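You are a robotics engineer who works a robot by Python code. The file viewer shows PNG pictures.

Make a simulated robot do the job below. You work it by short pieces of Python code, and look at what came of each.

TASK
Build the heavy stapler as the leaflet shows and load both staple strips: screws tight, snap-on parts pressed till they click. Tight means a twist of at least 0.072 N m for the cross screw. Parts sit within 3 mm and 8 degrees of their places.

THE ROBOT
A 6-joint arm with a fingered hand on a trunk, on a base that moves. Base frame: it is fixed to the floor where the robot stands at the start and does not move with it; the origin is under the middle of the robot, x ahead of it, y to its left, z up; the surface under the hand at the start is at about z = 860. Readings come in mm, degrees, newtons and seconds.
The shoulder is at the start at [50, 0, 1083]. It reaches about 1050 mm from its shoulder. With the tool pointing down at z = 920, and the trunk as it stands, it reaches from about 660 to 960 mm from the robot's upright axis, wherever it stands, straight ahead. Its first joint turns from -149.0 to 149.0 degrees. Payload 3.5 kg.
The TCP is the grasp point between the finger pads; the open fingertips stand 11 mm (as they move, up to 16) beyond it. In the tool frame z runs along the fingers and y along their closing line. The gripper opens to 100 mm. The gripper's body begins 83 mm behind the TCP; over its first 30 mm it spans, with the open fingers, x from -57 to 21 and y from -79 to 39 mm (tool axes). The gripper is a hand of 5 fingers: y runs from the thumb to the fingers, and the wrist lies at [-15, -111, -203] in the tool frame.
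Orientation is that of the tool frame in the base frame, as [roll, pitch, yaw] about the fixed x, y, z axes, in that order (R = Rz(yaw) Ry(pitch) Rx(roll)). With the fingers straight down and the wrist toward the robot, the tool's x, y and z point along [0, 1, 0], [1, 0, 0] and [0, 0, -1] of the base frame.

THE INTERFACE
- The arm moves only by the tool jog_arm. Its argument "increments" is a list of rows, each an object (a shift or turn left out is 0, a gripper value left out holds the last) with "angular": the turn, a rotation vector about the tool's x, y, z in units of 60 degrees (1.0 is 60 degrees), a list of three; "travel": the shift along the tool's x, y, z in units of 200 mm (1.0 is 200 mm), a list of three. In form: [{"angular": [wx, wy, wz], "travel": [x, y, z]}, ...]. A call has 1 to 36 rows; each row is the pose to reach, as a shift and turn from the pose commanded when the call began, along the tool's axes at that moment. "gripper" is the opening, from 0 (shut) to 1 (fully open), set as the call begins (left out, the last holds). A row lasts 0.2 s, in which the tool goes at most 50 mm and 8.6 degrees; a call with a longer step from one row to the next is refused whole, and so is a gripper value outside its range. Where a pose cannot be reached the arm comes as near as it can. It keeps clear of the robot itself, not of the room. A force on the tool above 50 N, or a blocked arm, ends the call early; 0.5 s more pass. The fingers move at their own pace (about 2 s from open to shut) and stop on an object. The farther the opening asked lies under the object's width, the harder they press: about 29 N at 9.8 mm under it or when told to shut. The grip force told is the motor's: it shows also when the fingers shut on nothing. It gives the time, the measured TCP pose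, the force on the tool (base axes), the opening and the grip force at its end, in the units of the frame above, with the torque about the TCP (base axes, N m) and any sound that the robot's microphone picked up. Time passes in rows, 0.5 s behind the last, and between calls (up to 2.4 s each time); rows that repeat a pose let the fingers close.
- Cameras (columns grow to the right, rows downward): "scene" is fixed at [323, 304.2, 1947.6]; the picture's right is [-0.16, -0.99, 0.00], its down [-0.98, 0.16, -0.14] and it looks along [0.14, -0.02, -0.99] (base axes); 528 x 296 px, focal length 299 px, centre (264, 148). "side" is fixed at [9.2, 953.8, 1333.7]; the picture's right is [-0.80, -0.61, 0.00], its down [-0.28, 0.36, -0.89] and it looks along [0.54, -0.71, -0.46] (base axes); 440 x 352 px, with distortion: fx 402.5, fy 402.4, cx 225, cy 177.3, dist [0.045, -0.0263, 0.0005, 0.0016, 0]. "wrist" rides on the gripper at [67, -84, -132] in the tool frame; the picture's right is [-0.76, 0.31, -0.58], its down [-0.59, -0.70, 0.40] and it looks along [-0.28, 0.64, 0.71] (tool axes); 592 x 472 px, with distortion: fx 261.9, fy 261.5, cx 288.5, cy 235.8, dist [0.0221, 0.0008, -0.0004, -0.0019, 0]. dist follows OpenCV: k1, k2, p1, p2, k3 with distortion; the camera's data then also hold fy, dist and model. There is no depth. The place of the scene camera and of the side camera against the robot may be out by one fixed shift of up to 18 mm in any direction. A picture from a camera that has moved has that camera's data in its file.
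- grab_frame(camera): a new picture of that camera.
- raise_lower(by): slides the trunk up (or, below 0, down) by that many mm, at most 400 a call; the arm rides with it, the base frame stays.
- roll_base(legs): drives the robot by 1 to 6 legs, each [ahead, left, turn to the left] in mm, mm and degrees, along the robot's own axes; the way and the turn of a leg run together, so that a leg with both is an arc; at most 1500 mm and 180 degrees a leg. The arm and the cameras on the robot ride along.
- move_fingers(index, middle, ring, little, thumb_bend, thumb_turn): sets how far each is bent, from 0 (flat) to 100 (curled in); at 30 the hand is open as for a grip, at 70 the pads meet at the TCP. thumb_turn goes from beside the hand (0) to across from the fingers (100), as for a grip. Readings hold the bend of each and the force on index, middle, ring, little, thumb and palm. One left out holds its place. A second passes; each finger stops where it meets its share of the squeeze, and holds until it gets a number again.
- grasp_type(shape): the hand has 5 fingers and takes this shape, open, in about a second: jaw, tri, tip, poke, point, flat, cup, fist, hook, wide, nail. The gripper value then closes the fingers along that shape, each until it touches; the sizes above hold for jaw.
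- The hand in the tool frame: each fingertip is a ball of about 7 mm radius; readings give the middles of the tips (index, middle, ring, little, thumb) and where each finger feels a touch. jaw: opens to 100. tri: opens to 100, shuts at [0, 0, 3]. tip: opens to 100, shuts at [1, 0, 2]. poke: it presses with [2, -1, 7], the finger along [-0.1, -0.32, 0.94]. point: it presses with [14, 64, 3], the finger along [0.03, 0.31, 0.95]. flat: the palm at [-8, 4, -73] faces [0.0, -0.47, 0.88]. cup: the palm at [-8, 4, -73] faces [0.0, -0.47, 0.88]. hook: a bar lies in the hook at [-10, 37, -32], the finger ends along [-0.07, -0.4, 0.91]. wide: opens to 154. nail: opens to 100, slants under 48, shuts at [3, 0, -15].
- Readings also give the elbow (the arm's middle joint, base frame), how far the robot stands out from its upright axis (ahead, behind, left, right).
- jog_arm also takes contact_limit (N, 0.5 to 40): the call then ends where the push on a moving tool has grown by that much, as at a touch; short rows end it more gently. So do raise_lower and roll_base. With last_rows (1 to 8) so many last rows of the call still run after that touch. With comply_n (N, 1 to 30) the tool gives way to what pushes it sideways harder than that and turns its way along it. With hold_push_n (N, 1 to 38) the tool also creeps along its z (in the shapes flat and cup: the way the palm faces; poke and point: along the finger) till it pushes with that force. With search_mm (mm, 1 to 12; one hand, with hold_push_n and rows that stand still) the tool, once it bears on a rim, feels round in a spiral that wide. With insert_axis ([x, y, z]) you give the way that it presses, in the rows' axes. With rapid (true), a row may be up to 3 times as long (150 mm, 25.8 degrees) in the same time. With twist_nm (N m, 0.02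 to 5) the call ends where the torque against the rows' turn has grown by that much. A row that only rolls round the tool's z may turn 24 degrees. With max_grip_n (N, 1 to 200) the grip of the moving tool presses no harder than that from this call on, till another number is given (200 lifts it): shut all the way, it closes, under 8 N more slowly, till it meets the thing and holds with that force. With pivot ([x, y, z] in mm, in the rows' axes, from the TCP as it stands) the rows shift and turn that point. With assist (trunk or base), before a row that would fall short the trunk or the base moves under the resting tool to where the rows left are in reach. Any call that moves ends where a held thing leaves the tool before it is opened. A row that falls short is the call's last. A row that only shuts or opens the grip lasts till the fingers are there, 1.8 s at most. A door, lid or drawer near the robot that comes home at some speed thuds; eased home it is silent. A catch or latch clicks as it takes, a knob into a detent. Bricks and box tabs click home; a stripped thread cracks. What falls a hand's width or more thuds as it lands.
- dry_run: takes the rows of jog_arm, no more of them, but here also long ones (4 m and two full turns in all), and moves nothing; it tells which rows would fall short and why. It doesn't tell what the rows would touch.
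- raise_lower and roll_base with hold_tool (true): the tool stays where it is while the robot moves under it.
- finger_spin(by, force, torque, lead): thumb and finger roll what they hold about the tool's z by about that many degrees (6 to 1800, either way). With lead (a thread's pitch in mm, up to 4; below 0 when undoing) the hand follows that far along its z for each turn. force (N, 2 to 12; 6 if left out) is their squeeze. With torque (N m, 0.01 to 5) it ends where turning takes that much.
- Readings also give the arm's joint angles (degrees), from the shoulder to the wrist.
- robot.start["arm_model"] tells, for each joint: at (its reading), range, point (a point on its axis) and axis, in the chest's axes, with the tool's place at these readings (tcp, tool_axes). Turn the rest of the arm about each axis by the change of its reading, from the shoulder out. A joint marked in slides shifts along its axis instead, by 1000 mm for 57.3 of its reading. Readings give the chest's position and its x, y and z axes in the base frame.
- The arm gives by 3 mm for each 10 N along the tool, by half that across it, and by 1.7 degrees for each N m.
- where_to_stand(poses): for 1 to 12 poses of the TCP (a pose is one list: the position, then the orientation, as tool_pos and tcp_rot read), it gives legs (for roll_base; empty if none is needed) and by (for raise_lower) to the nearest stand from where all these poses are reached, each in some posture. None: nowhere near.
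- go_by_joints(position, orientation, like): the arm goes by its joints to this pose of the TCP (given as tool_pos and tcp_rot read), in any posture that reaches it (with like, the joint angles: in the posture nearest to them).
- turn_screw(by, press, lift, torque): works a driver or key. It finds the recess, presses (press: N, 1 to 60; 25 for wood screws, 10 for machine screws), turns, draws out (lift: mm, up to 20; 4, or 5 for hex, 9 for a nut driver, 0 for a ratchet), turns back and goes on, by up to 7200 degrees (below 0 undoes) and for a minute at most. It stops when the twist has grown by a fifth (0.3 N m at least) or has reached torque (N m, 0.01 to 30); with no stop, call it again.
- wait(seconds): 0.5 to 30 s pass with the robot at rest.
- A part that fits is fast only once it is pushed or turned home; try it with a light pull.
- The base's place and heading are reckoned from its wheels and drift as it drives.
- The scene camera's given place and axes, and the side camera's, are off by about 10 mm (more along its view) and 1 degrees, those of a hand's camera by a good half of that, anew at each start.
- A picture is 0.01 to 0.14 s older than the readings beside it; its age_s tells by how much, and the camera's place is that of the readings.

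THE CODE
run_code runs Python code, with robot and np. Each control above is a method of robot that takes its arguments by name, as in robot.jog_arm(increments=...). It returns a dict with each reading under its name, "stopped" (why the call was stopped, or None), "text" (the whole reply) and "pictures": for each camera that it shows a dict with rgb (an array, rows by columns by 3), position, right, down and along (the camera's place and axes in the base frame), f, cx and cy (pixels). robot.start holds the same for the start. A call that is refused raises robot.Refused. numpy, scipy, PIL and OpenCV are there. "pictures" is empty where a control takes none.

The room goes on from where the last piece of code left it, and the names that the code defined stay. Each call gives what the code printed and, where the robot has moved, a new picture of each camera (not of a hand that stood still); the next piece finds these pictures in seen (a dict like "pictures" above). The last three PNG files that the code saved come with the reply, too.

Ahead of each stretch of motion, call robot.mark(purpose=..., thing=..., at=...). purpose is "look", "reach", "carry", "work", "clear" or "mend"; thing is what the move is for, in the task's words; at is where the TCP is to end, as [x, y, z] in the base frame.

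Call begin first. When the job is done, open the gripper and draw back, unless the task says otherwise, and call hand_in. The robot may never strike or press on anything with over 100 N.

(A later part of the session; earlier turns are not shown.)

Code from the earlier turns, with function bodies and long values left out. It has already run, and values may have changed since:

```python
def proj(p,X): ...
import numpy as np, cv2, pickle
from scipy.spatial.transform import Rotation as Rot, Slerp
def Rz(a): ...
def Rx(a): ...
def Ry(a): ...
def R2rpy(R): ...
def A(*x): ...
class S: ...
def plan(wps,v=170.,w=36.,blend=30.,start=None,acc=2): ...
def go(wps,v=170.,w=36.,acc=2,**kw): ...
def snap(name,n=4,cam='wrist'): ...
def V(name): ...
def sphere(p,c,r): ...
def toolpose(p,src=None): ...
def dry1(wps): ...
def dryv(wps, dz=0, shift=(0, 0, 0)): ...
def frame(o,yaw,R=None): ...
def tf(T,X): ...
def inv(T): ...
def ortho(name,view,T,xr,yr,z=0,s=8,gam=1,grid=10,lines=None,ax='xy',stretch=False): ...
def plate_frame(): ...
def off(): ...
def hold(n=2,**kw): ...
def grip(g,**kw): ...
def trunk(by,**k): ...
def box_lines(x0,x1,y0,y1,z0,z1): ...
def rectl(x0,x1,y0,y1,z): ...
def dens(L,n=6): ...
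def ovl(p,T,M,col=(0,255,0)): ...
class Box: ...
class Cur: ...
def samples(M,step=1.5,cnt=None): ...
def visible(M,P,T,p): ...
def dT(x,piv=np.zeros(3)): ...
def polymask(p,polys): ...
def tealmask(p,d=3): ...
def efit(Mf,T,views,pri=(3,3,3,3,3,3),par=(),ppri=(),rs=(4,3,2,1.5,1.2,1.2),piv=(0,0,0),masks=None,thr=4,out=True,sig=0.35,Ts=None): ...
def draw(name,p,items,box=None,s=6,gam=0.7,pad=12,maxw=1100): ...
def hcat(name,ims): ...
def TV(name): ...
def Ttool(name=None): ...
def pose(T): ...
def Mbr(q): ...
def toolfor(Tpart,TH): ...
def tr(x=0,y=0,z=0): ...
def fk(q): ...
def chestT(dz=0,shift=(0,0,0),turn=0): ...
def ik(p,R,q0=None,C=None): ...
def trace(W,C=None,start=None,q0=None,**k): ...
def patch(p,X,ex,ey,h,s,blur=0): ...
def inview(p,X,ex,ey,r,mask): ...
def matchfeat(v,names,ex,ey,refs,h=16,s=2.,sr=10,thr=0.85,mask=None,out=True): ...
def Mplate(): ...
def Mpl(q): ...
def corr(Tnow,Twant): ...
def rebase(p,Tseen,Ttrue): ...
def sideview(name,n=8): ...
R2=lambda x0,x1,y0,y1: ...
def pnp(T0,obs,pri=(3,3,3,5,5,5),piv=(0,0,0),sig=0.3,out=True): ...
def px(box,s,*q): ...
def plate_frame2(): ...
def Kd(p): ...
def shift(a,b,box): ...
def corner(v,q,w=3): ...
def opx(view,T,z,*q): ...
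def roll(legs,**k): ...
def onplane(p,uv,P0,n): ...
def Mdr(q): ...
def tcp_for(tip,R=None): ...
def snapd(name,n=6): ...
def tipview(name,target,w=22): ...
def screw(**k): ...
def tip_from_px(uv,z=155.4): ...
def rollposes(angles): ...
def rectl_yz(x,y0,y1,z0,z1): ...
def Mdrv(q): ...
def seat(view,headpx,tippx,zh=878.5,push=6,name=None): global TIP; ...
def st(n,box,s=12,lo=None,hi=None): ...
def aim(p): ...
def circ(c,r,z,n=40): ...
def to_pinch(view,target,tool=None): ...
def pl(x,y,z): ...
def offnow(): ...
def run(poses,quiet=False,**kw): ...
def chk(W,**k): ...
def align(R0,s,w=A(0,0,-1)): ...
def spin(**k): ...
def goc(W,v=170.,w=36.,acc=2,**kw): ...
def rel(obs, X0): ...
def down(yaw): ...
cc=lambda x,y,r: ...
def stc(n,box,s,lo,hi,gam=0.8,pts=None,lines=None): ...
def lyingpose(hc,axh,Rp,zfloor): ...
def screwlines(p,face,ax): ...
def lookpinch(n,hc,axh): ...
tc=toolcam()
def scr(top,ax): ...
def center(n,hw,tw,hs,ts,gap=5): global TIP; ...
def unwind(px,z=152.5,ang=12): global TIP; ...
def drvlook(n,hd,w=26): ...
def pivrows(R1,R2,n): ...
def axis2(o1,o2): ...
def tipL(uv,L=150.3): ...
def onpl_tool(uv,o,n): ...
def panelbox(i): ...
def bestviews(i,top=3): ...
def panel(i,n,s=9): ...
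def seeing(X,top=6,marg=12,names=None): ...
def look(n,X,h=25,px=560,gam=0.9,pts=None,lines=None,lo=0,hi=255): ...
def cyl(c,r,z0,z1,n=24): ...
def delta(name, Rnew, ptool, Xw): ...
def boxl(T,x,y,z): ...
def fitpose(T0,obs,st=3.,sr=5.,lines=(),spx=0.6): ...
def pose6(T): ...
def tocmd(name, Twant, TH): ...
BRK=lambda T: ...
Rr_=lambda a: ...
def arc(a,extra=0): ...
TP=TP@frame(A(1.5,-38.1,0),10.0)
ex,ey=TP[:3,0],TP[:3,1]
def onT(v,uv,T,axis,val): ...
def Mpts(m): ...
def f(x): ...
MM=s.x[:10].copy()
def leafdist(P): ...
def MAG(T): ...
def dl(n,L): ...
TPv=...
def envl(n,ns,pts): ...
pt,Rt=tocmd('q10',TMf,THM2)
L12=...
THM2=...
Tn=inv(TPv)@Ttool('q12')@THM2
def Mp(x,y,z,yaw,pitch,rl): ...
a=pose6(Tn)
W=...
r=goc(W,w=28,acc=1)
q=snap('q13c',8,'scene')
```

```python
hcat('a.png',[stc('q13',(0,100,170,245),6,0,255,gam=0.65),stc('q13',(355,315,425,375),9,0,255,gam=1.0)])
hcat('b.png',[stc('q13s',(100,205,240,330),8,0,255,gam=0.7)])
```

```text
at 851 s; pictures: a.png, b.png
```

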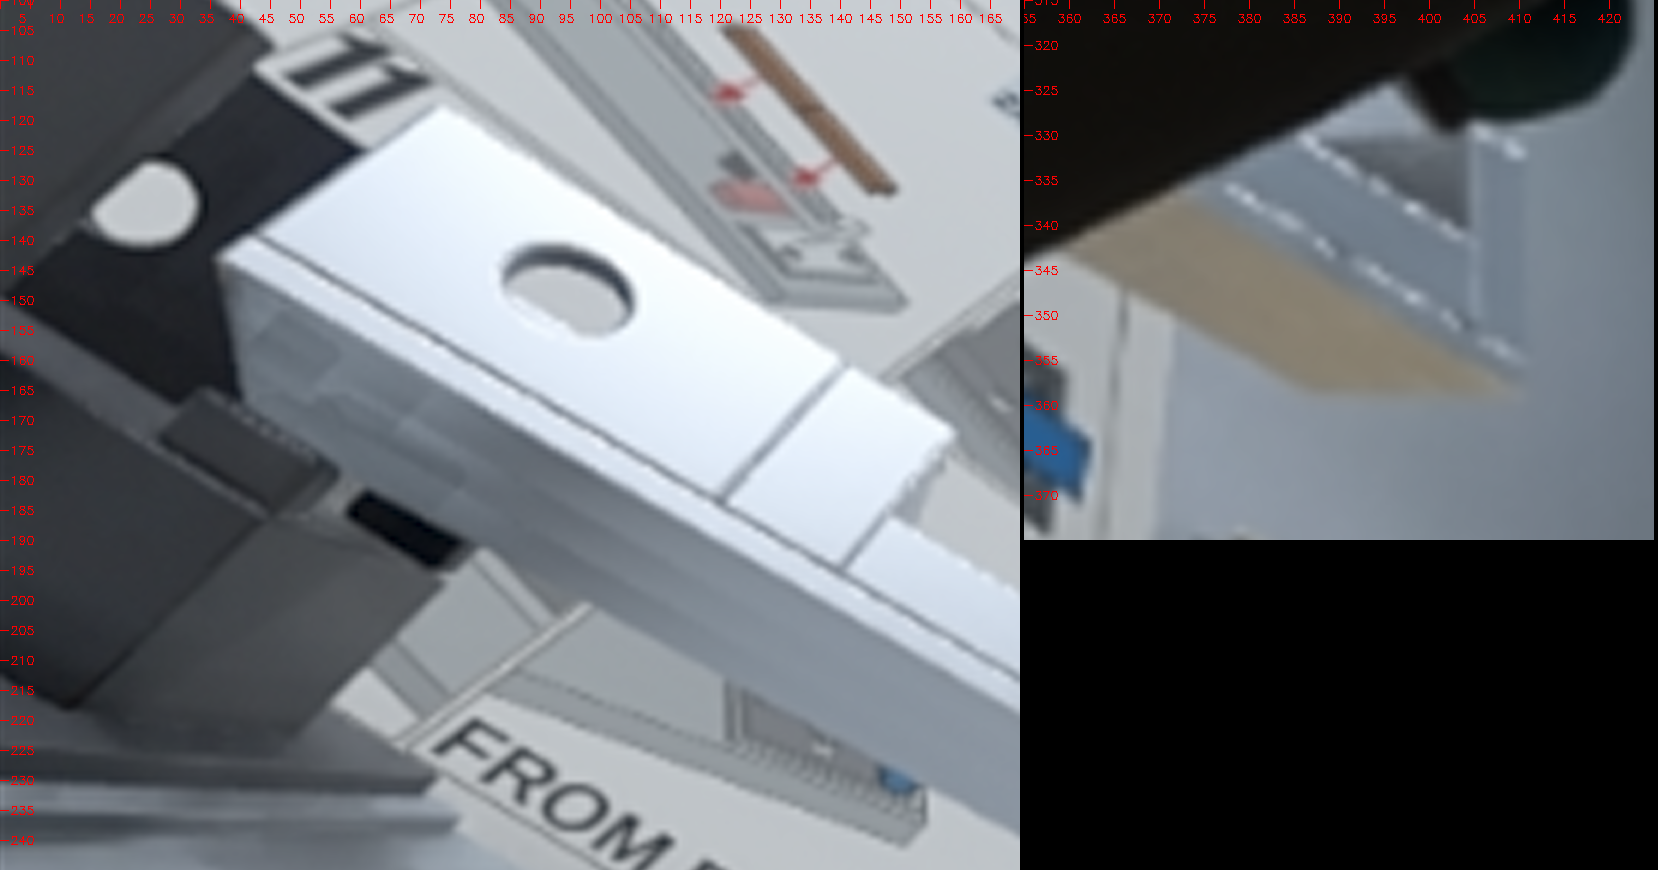

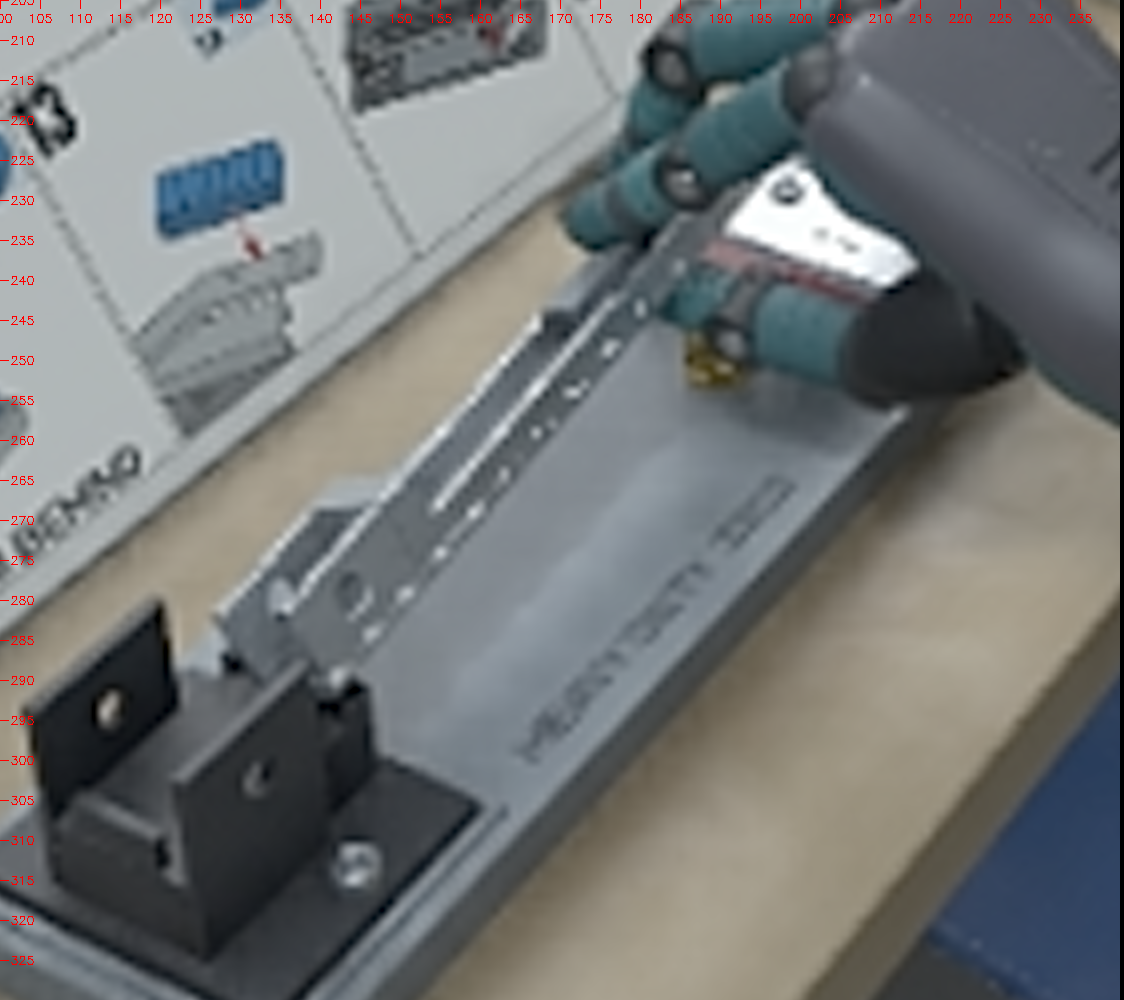

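```python
L13=dict(rbn=(35.7,143.3),rtn=(73.5,117),pin=(94.7,148),b0n=(140.5,160.3),b1n=(159.7,172),wt=(148,186),n1b=(410.7,359.5),n1n=(411,332))
THM3=fitpose(THM2,[(tc,Mpts(MM)[k],u) for k,u in L13.items()]+[(tc,(MM[4],MM[5],0),(386,359))],st=(3,10,15),sr=(8,8,8)); print(THM3.round(3))
print('tips in M',tf(inv(THM3),np.array(S.last['fingertips']))[[0,1,4]])
v=V('q13')
TP13=fitpose(TPv,[(v,(-13,15.7,33.5),(24,134)),(v,(21.7,-15.2,21),(44.5,186)),(v,(21.7,15.2,21),(74,196.5)),(v,(21.7,-15.2,3.2),(12,218)),(v,(221.9,-20.9,7.3),(367.5,424.5)),(v,(221.9,20.9,7.3),(330.5,386)),(v,(159,0,19.5),(285.5,339))],st=(2,1.5,2),sr=(0.5,0.5,0.5),spx=1)
Tn=inv(TP13)@Ttool('q13')@THM3; print(pose6(Tn), pose6(inv(TPv)@Ttool('q13')@THM3))
vs=V('q13s'); ref=[(3.7,-17.2,46.8),(3.7,17.2,46.8),(-13,-18.7,33.5),(0,-28,6.6)]
print(proj(vs,tf(TP13,np.array(ref)))-np.array([(138,288),(119.5,280),(132.3,302),(144.3,313)]))
print(proj(vs,tf(TP13@Tn,np.array([Mpts(MM)[k] for k in('rtn','rtf','rbn','pin')])))-np.array([(135.7,282),(126.5,281.3),(143,291),(144.2,279)]))
print(tf(inv(TP13)@Ttool('q13'),np.array(S.last['fingertips']))[[0,1,4]])
```

```text
fit dq [  1.76  -0.77 -14.7    1.06  -6.74   0.69] sd [0.25 0.59 0.37 0.9  0.13 0.18] res [ 0.1  0.5 -0.3  0.1 -0.9  0.6  1.6  0.5 -0.6 -0.4  0.3 -1.6 -0.2 -0.2 -0.6  0.8  0.6 -0.1]
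[[ -0.99   0.02   0.1  115.75]
 [  0.11   0.06   0.99 -19.99]
 [  0.02   1.    -0.07  -1.34]
 [  0.     0.     0.     1.  ]]
tips in M [[111.11   3.98  18.44]
 [125.17   4.33  18.23]
 [117.33   1.23  -5.02]]
fit dq [-0.16  2.27  0.33 -0.32  0.03 -0.6 ] sd [0.28 0.71 0.24 0.4  0.12 0.26] res [-0.3 -1.7  1.4 -0.6  1.9  0.9 -2.2  1.5 -0.4 -1.   0.3  0.5 -0.   0.2]
[ 24.6   -9.47  29.52 -24.86  -5.5    4.39] [ 24.36  -7.29  29.89 -25.18  -5.45   3.81]
[[-1.19 -0.5 ]
 [-0.55 -0.51]
 [-1.64  0.22]
 [-0.87 -0.3 ]]
[[ 0.39 -0.09]
 [ 0.29  1.09]
 [-0.34  1.35]
 [-0.03  0.86]]
[[132.56  10.21  55.16]
 [146.54  11.51  56.17]
 [141.61  -1.49  35.71]]
at 851 s; pictures: none, as the robot has not moved
```

```python
p1,R1_=tocmd('q13',Mp(21.3,-0.3,30.5,0,0.6,-25),THM3); print(R2rpy(R1_))
r=goc([(p1,R1_)],v=30,w=12,acc=1); print(r['fingertips'],r['finger forces'])
snapd('q14',5); q=snap('q14s',8,'side'); q['fixed']='side'; q=snap('q14c',8,'scene'); q['fixed']='scene'
hcat('a.png',[stc('q14',(0,60,440,460),3,0,255,gam=0.8,lines=dl('q14',MAG(Ttool('q14')@THM3)))])
hcat('b.png',[stc('q14s',(100,205,240,330),8,0,255,gam=0.7,lines=dl('q14s',MAG(Ttool('q14')@THM3)))])
print(pose6(inv(TPv)@Ttool('q14')@THM3))
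```

```text
[119.39  -5.48  93.62]
t 852.6 pos [398.3, 536.2, 911.6] rot [119.2, -5.6, 93.8] F [0.4, -0.4, -2.1] T [0.0, -0.03, 0.01] w 8.3 gf 19.8 stop None
    touch: [[8.2, 5.0, 3.2], [-8.3, 6.1, 3.7], -, -, [0.0, -8.4, 1.8]] | joints allow a turn about the tool's z of: [70.0, -80.0]
    meas-cmd [ 3.19  3.97 -4.03] [ 0.14 -0.18  0.16] q [-65.2, 63.3, 0.0, 6.8, -110.4, -69.4, 128.2] chest z 1183.0
[[7.3, 10.3, 3.3], [-7.8, 9.8, 3.2], [-22.9, -19.2, -54.7], [-31.7, -17.6, -61.7], [0.3, -13.1, 2.4]] [9.4, 7.6, 0.0, 0.0, 18.7, 0.0]
[ 20.59  -0.06  29.6  -24.9    0.51  -0.08]
at 853 s; pictures: scene, wrist, side, a.png, b.png
```

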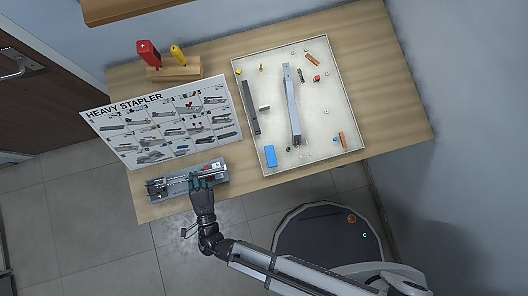

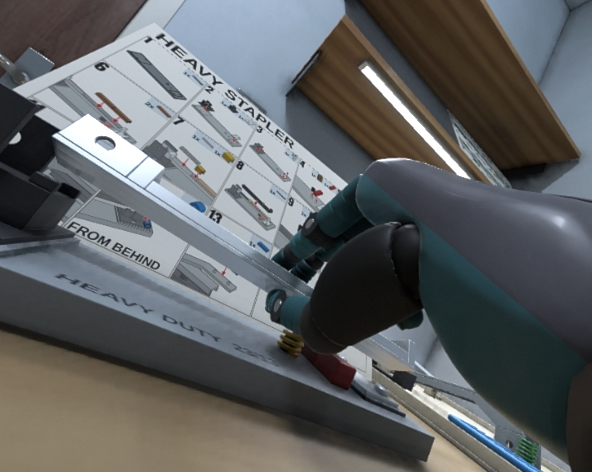

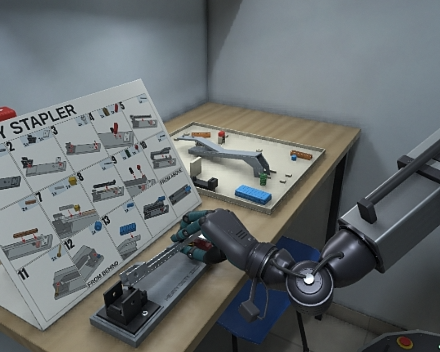

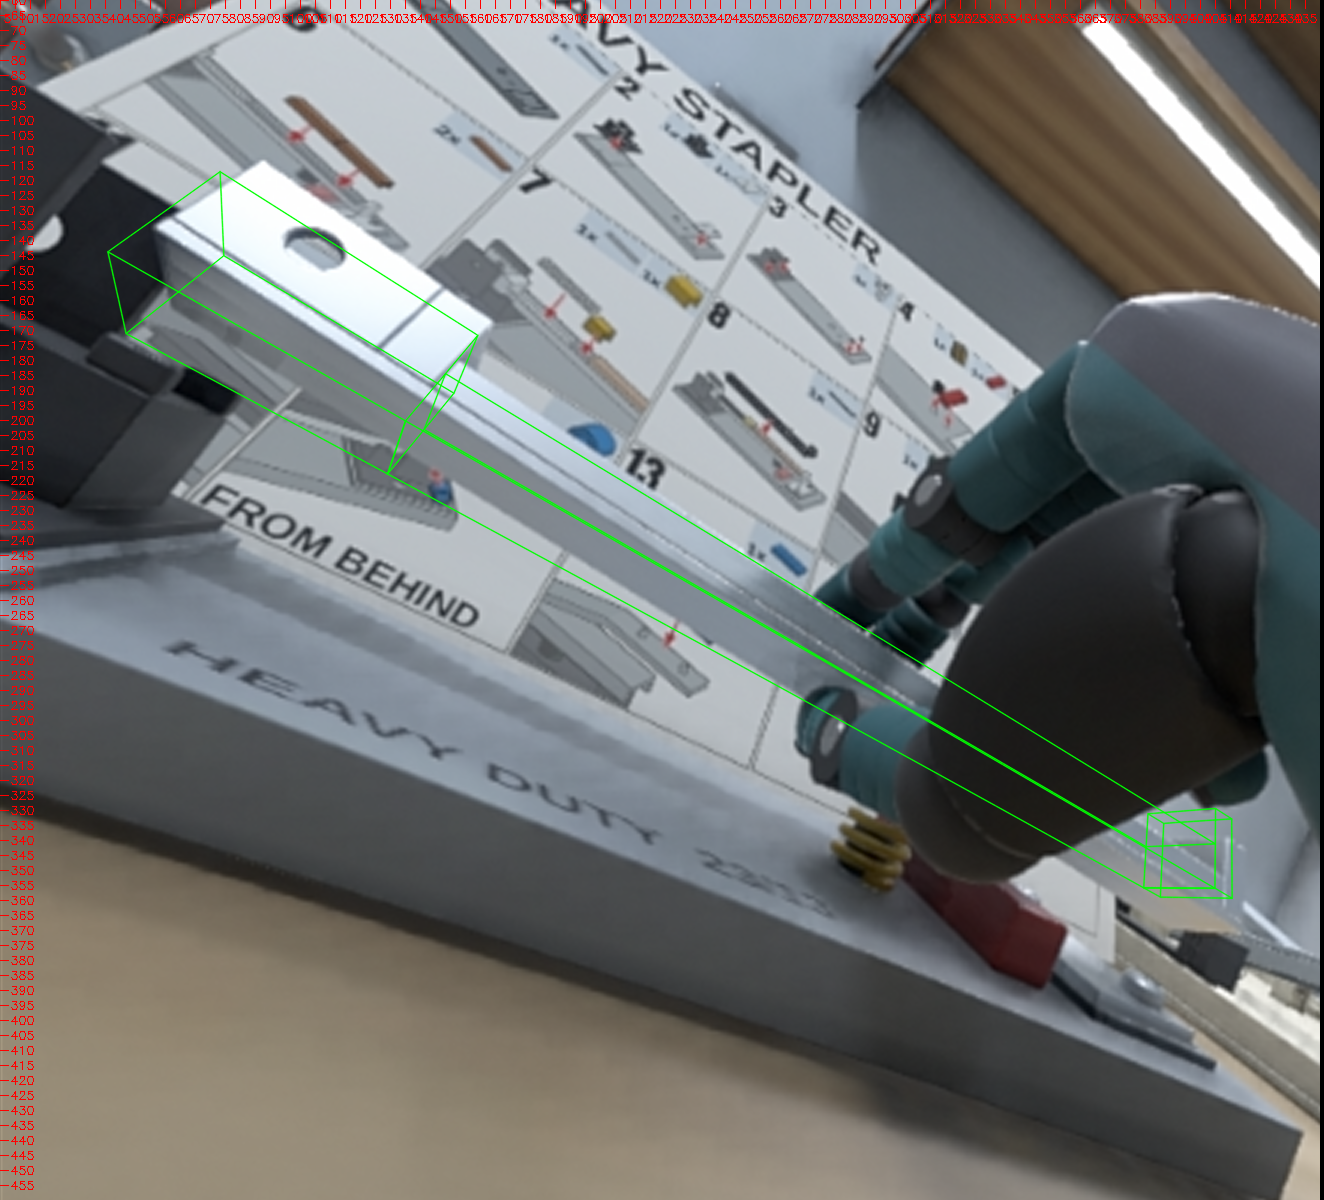

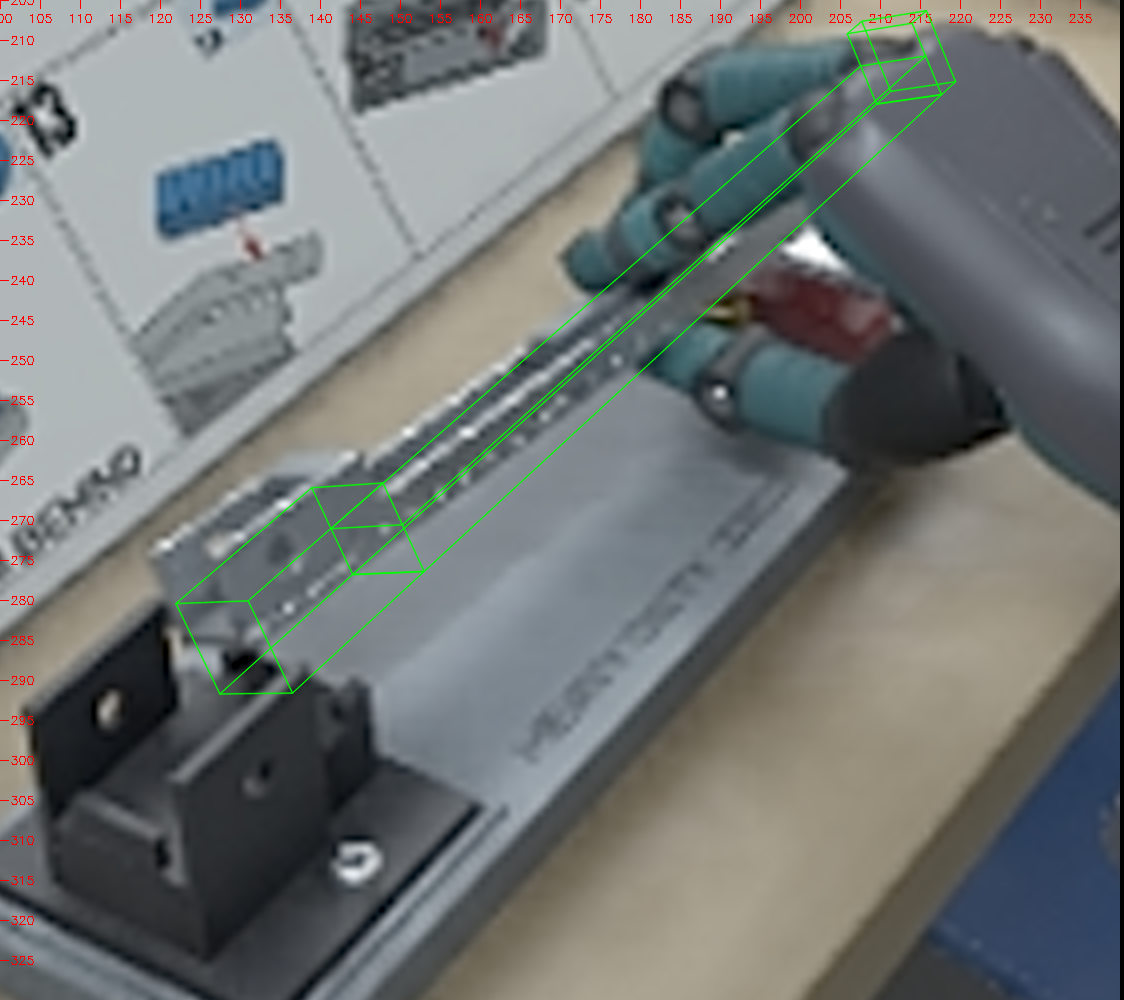

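```python
hcat('a.png',[stc('q14',(0,100,170,245),6,0,255,gam=0.65),stc('q14',(355,315,425,380),9,60,200,gam=1.0)])
ortho('b.png','q14c',TP,(-60,280),(-60,60),z=33,s=4,gam=0.9)
```

```text
at 853 s; pictures: a.png, b.png
```

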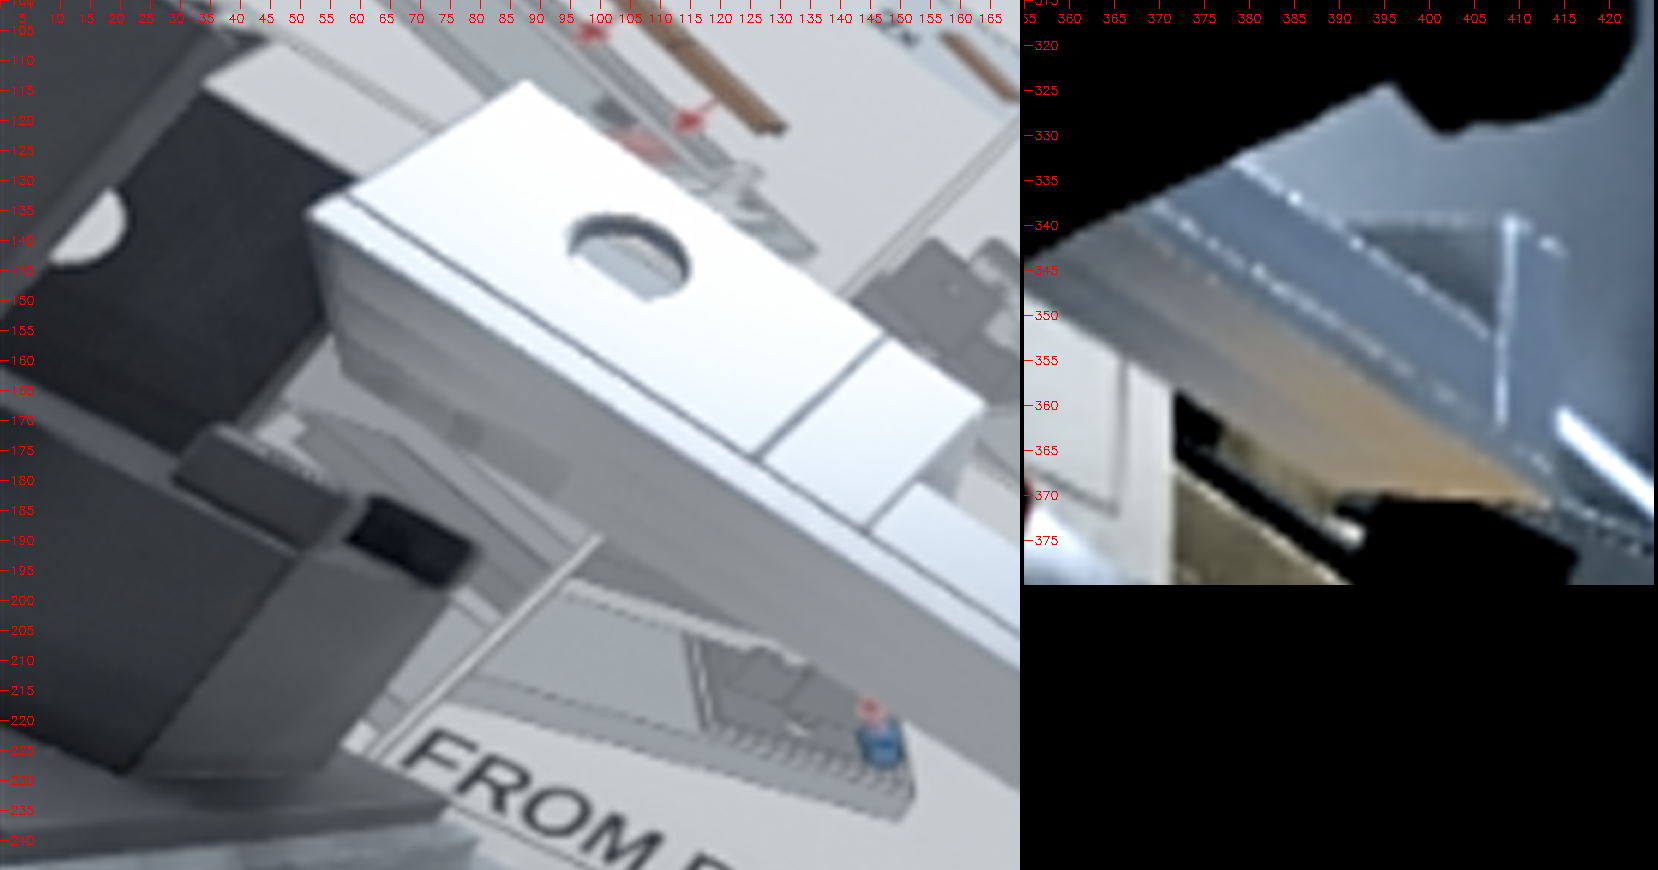

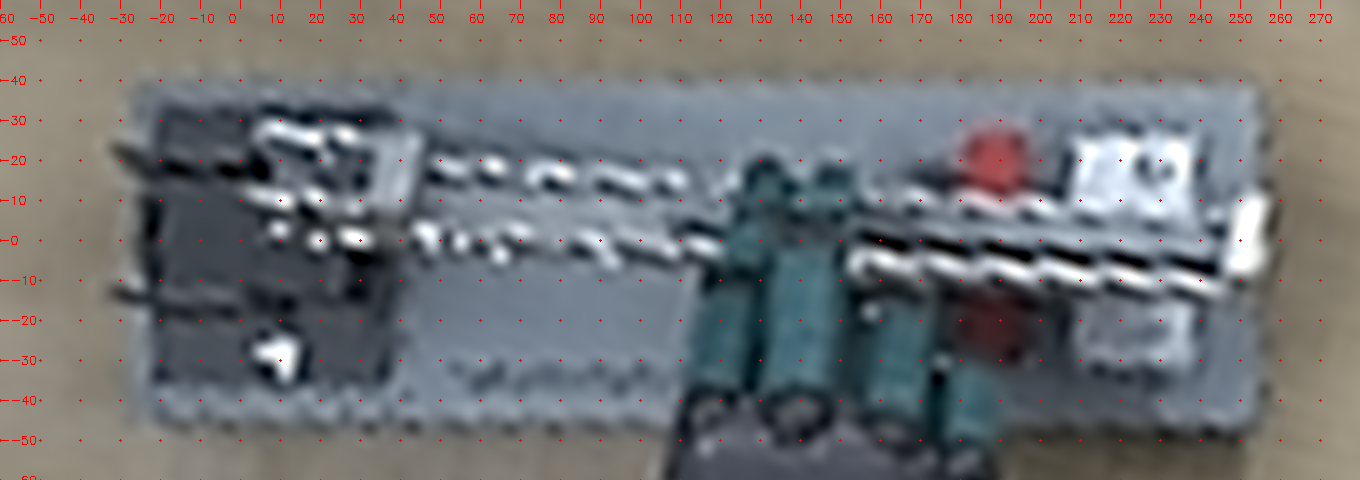

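```python
L14=dict(rbn=(51,135.3),rtn=(87.8,112.8),pin=(105,143),b0n=(147.7,156),b1n=(164.5,167.3),wt=(152.5,180.5),n1b=(414,371.3),n1n=(415.5,343),n0n=(408.8,338.5))
THM4=fitpose(THM3,[(tc,Mpts(MM)[k],u) for k,u in L14.items()]+[(tc,(MM[4],MM[5],0),(389,370)),(tc,(MM[0],MM[5],0),(57,162))],st=(3,10,15),sr=(8,8,8)); print(THM4.round(3))
print('tips in M',tf(inv(THM4),np.array(S.last['fingertips']))[[0,1,4]])
Tn=inv(TPv)@Ttool('q14')@THM4; print(pose6(Tn))
for x in (-13,0,120,138,230): print(x,tf(Tn,np.array([[x,10.3,0],[x,-10.3,0]])).round(1).tolist())
print(np.degrees(Rot.from_matrix(THM4[:3,:3]@THM3[:3,:3].T).as_rotvec()),np.degrees(Rot.from_matrix(THM3[:3,:3]@THM2[:3,:3].T).as_rotvec()))
print(tf(inv(TPv)@Ttool('q14'),np.array(S.last['fingertips']))[[0,1,4]])
```

```text
fit dq [-0.87  3.82  7.91  0.85  4.01 -1.89] sd [0.2  0.51 0.32 0.65 0.12 0.17] res [-0.1  0.6 -0.2  0.5 -0.9 -0.3  1.2  0.1 -0.  -0.3  0.6 -2.2 -0.2 -0.3 -0.6  0.5  0.3  0.9  0.2 -0.4 -0.2  1. ]
[[ -1.    -0.01   0.03 117.53]
 [  0.03   0.08   1.   -11.98]
 [ -0.01   1.    -0.08   1.94]
 [  0.     0.     0.     1.  ]]
tips in M [[110.89   4.05  18.31]
 [125.97   4.03  17.3 ]
 [117.11   1.33  -5.17]]
[ 19.78   6.73  35.18 -24.17   3.38  -3.47]
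-13 [[7.2, 16.9, 31.7], [6.5, -1.9, 40.2]]
0 [[20.1, 16.1, 31.0], [19.5, -2.7, 39.4]]
120 [[139.7, 8.9, 23.9], [139.0, -9.9, 32.3]]
138 [[157.6, 7.8, 22.8], [157.0, -11.0, 31.3]]
230 [[249.3, 2.2, 17.4], [248.6, -16.6, 25.8]]
[-0.95 -1.53  4.14] [-1.14  0.37 -6.75]
[[131.84  11.15  43.66]
 [146.79   9.82  41.86]
 [136.12  -1.22  23.02]]
at 853 s; pictures: none, as the robot has not moved
```

```python
piv=S.cp+S.cR@A(0,0,3); Rn=Rz(2.1)@S.cR; pn=piv-Rn@A(0,0,3)+ex*1.0-ey*0.3
r=run([((S.cp+pn)/2,Rz(1.05)@S.cR),(pn-A(0,0,0.7),Rn)]+[(pn-A(0,0,k),Rn) for k in (1.7,2.7,3.6,4.5,5.3,6.0)],contact_limit=2.5); print(r['fingertips'],r['finger forces'])
snapd('q15',5); q=snap('q15s',8,'side'); q['fixed']='side'; q=snap('q15c',8,'scene'); q['fixed']='scene'
hcat('a.png',[stc('q15',(0,100,170,245),6,0,255,gam=0.65),stc('q15',(355,315,425,380),9,60,200,gam=1.0)])
ortho('b.png','q15c',TP,(-60,280),(-60,60),z=28,s=4,gam=0.9)
hcat('c.png',[stc('q15s',(100,205,240,330),8,0,255,gam=0.7)])
```

```text
t 854.6 pos [398.4, 535.1, 909.7] rot [119.2, -5.4, 95.6] F [0.8, 0.4, -0.1] T [0.01, 0.0, 0.03] w 8.2 gf 20.0 stop stopped in row 8: the force on the tool changed by as much as was asked; the commanded pose now lies on the row's line, as far along as the tool got
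    touch: [[7.8, 5.1, 2.7], [-8.6, 6.3, 2.4], -, -, [-0.8, -8.0, 2.0]] | joints allow a turn about the tool's z of: [70.0, -80.0] | stopped in row 8: the force on the tool changed by as much as was asked; the commanded pose now lies on the row's line, as far along as the tool got
    meas-cmd [ 2.7  2.5 -3. ] [-0.06 -0.2  -0.14] q [-64.6, 62.6, 0.0, 6.5, -112.2, -67.7, 129.5] chest z 1183.0
[[7.3, 10.3, 3.3], [-8.0, 11.1, 4.0], [-22.9, -19.2, -54.7], [-31.7, -17.6, -61.7], [0.3, -13.1, 2.4]] [9.1, 8.2, 0.0, 0.1, 18.2, 0.0]
at 855 s; pictures: scene, wrist, side, a.png, b.png, c.png
```

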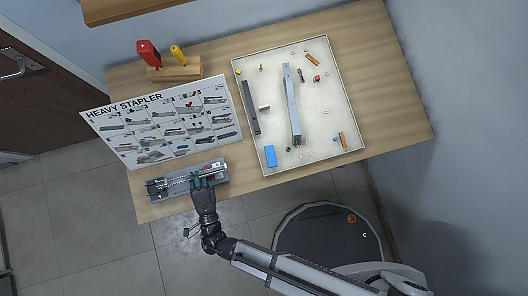

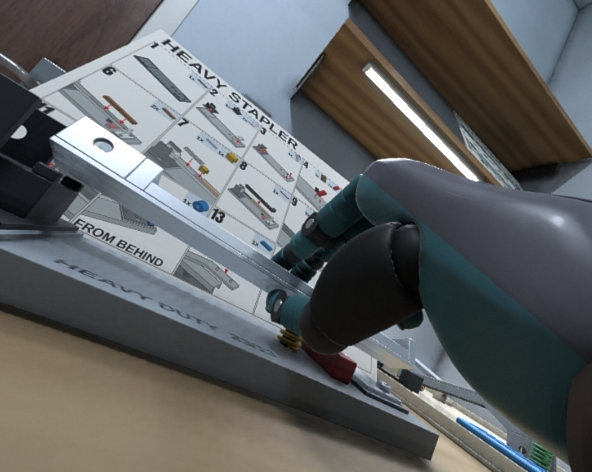

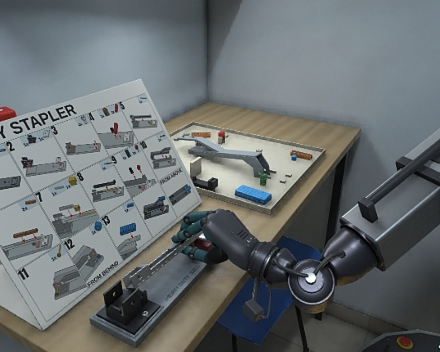

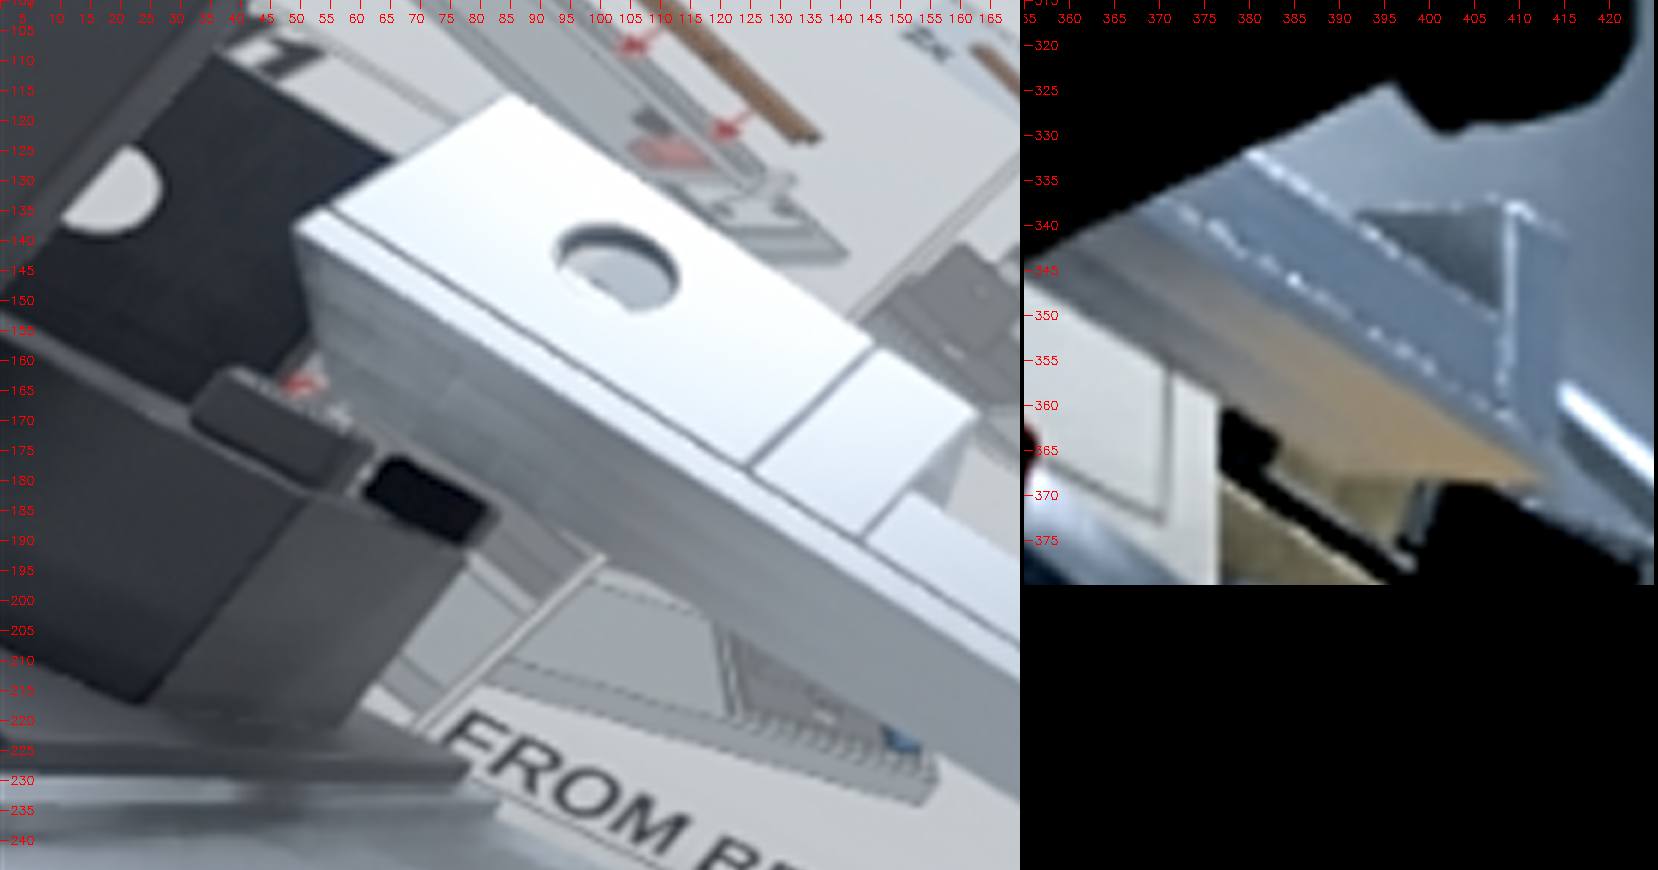

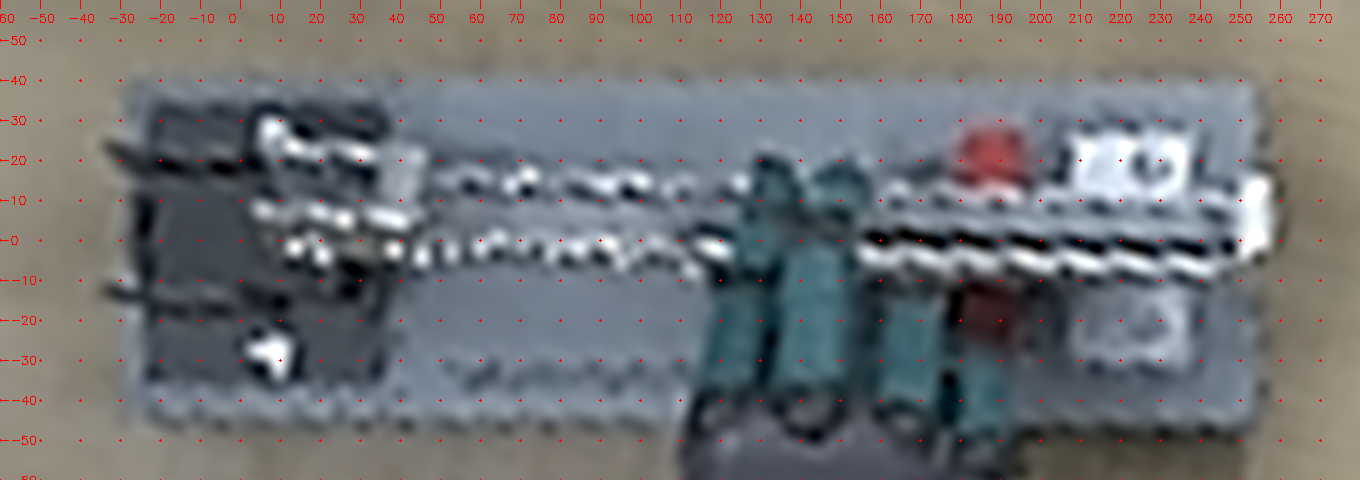

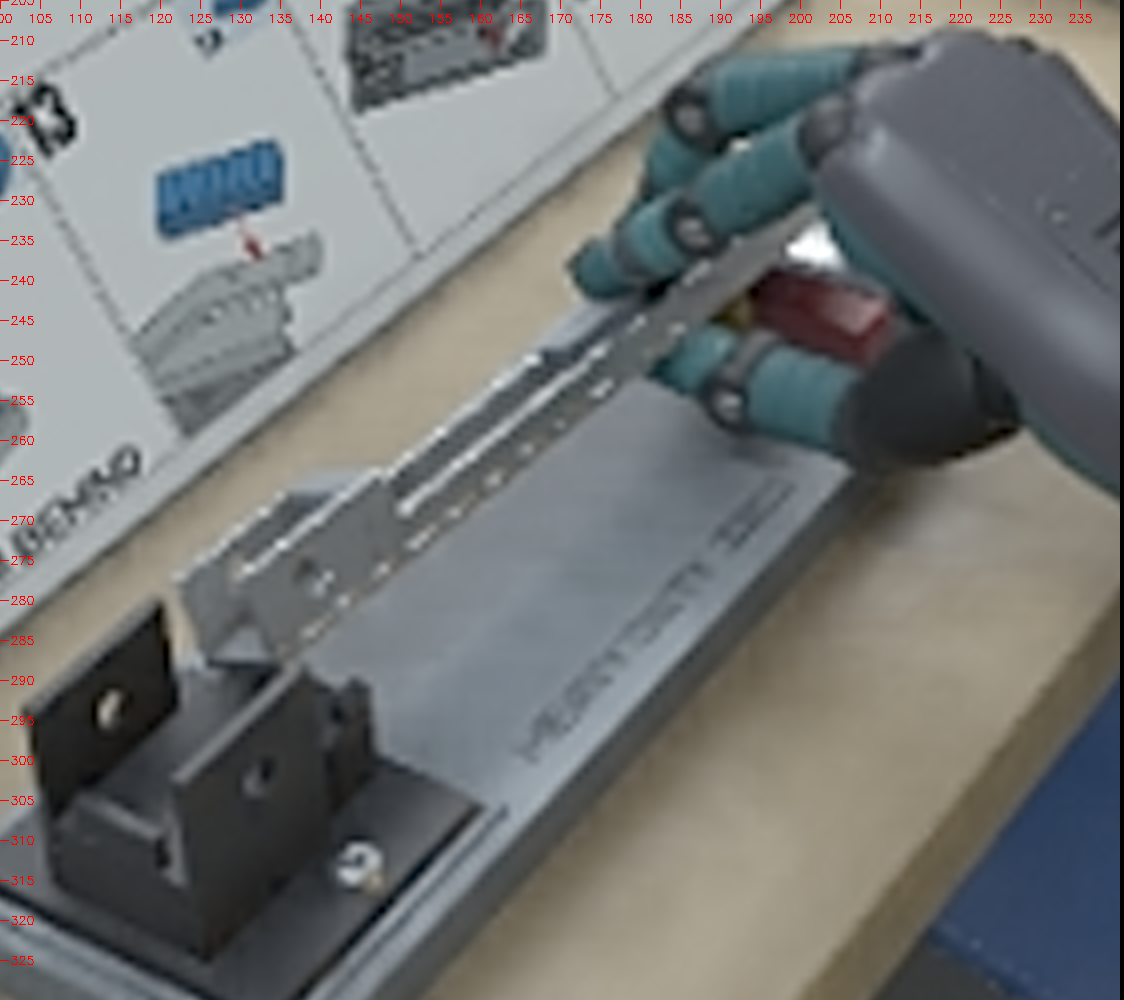

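```python
L15=dict(rbn=(49,138),rtn=(85.5,115),pin=(103,144.5),b0n=(146.3,157.5),b1n=(163.3,168.7),wt=(151.3,182),n1b=(413.7,369),n1n=(415.3,341),n0n=(408.7,336.8))
THM5=fitpose(THM4,[(tc,Mpts(MM)[k],u) for k,u in L15.items()]+[(tc,(MM[4],MM[5],0),(389,368)),(tc,(MM[0],MM[5],0),(54,165.5))],st=(3,10,15),sr=(8,8,8))
Tn=inv(TPv)@Ttool('q15')@THM5; print(pose6(Tn))
for x in (-13,0,138,230): print(x,tf(Tn,np.array([[x,10.3,0],[x,-10.3,0]])).round(1).tolist())
e0=tf(Tn,A(0,10.3,0)); e1=tf(Tn,A(138,10.3,0)); a1=np.degrees((e0[1]-9.0)/138); a2=np.degrees((e0[2]-20.5)/138); print(a1,a2)
assert 0<a1<3 and 0<a2<4.5
c=S.cp+(tf(TPv,e1)-Ttool('q15')[:3,3]); P_=[]
for f1,f2 in ((0.5,0.15),(1,0.4),(1,0.7),(1,1)):
    D=TPv[:3,:3]@Rz(a1*f1)@Ry(-a2*f2)@TPv[:3,:3].T; P_.append((c+D@(S.cp-c)-A(0,0,0.3*f2),D@S.cR))
r=run(P_); print(r['fingertips'],r['finger forces'])
snapd('q16',5); q=snap('q16s',8,'side'); q['fixed']='side'; q=snap('q16c',8,'scene'); q['fixed']='scene'
hcat('a.png',[stc('q16',(0,100,170,245),6,0,255,gam=0.65),stc('q16',(355,315,425,380),9,60,200,gam=1.0)])
ortho('b.png','q16c',TP,(-60,280),(-60,60),z=28,s=4,gam=0.9)
hcat('c.png',[stc('q16s',(100,205,240,330),8,0,255,gam=0.7)])
```

```text
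fit dq [ 0.26  0.14 -1.44 -0.72 -0.73  0.  ] sd [0.23 0.51 0.3  0.65 0.11 0.18] res [-0.5  0.4 -0.3  0.5 -0.8  0.3  1.1  0.3 -0.1 -0.1  0.6 -1.9  0.1 -0.3 -0.8  0.3 -0.   0.6  0.4 -0.1  0.4  0.2]
[ 21.43   2.61  31.32 -24.8    2.5   -1.35]
-13 [[8.5, 12.3, 27.6], [8.4, -6.4, 36.2]]
0 [[21.5, 12.0, 27.0], [21.4, -6.7, 35.6]]
138 [[159.3, 8.7, 21.0], [159.2, -10.0, 29.6]]
230 [[251.2, 6.6, 17.0], [251.1, -12.1, 25.6]]
1.2298621097656175 2.701906654181893
t 855.7 pos [397.3, 535.2, 908.3] rot [119.0, -2.7, 97.1] F [0.2, -0.5, 0.3] T [0.01, -0.01, -0.01] w 8.2 gf 20.1 stop None
    touch: [[8.0, 5.4, 3.1], [-9.2, 5.8, 3.3], -, -, [0.5, -8.9, 1.7]] | joints allow a turn about the tool's z of: [70.0, -80.0]
    meas-cmd [ 2.1   2.22 -3.15] [-0.05 -0.3   0.11] q [-64.4, 62.4, 0.0, 6.3, -113.6, -66.2, 127.8] chest z 1183.0
[[7.3, 10.3, 3.3], [-8.0, 11.1, 4.0], [-22.9, -19.2, -54.7], [-31.7, -17.6, -61.7], [-1.3, -12.6, 1.7]] [9.7, 8.4, 0.0, 0.1, 18.0, 0.0]
at 856 s; pictures: scene, wrist, side, a.png, b.png, c.png
```

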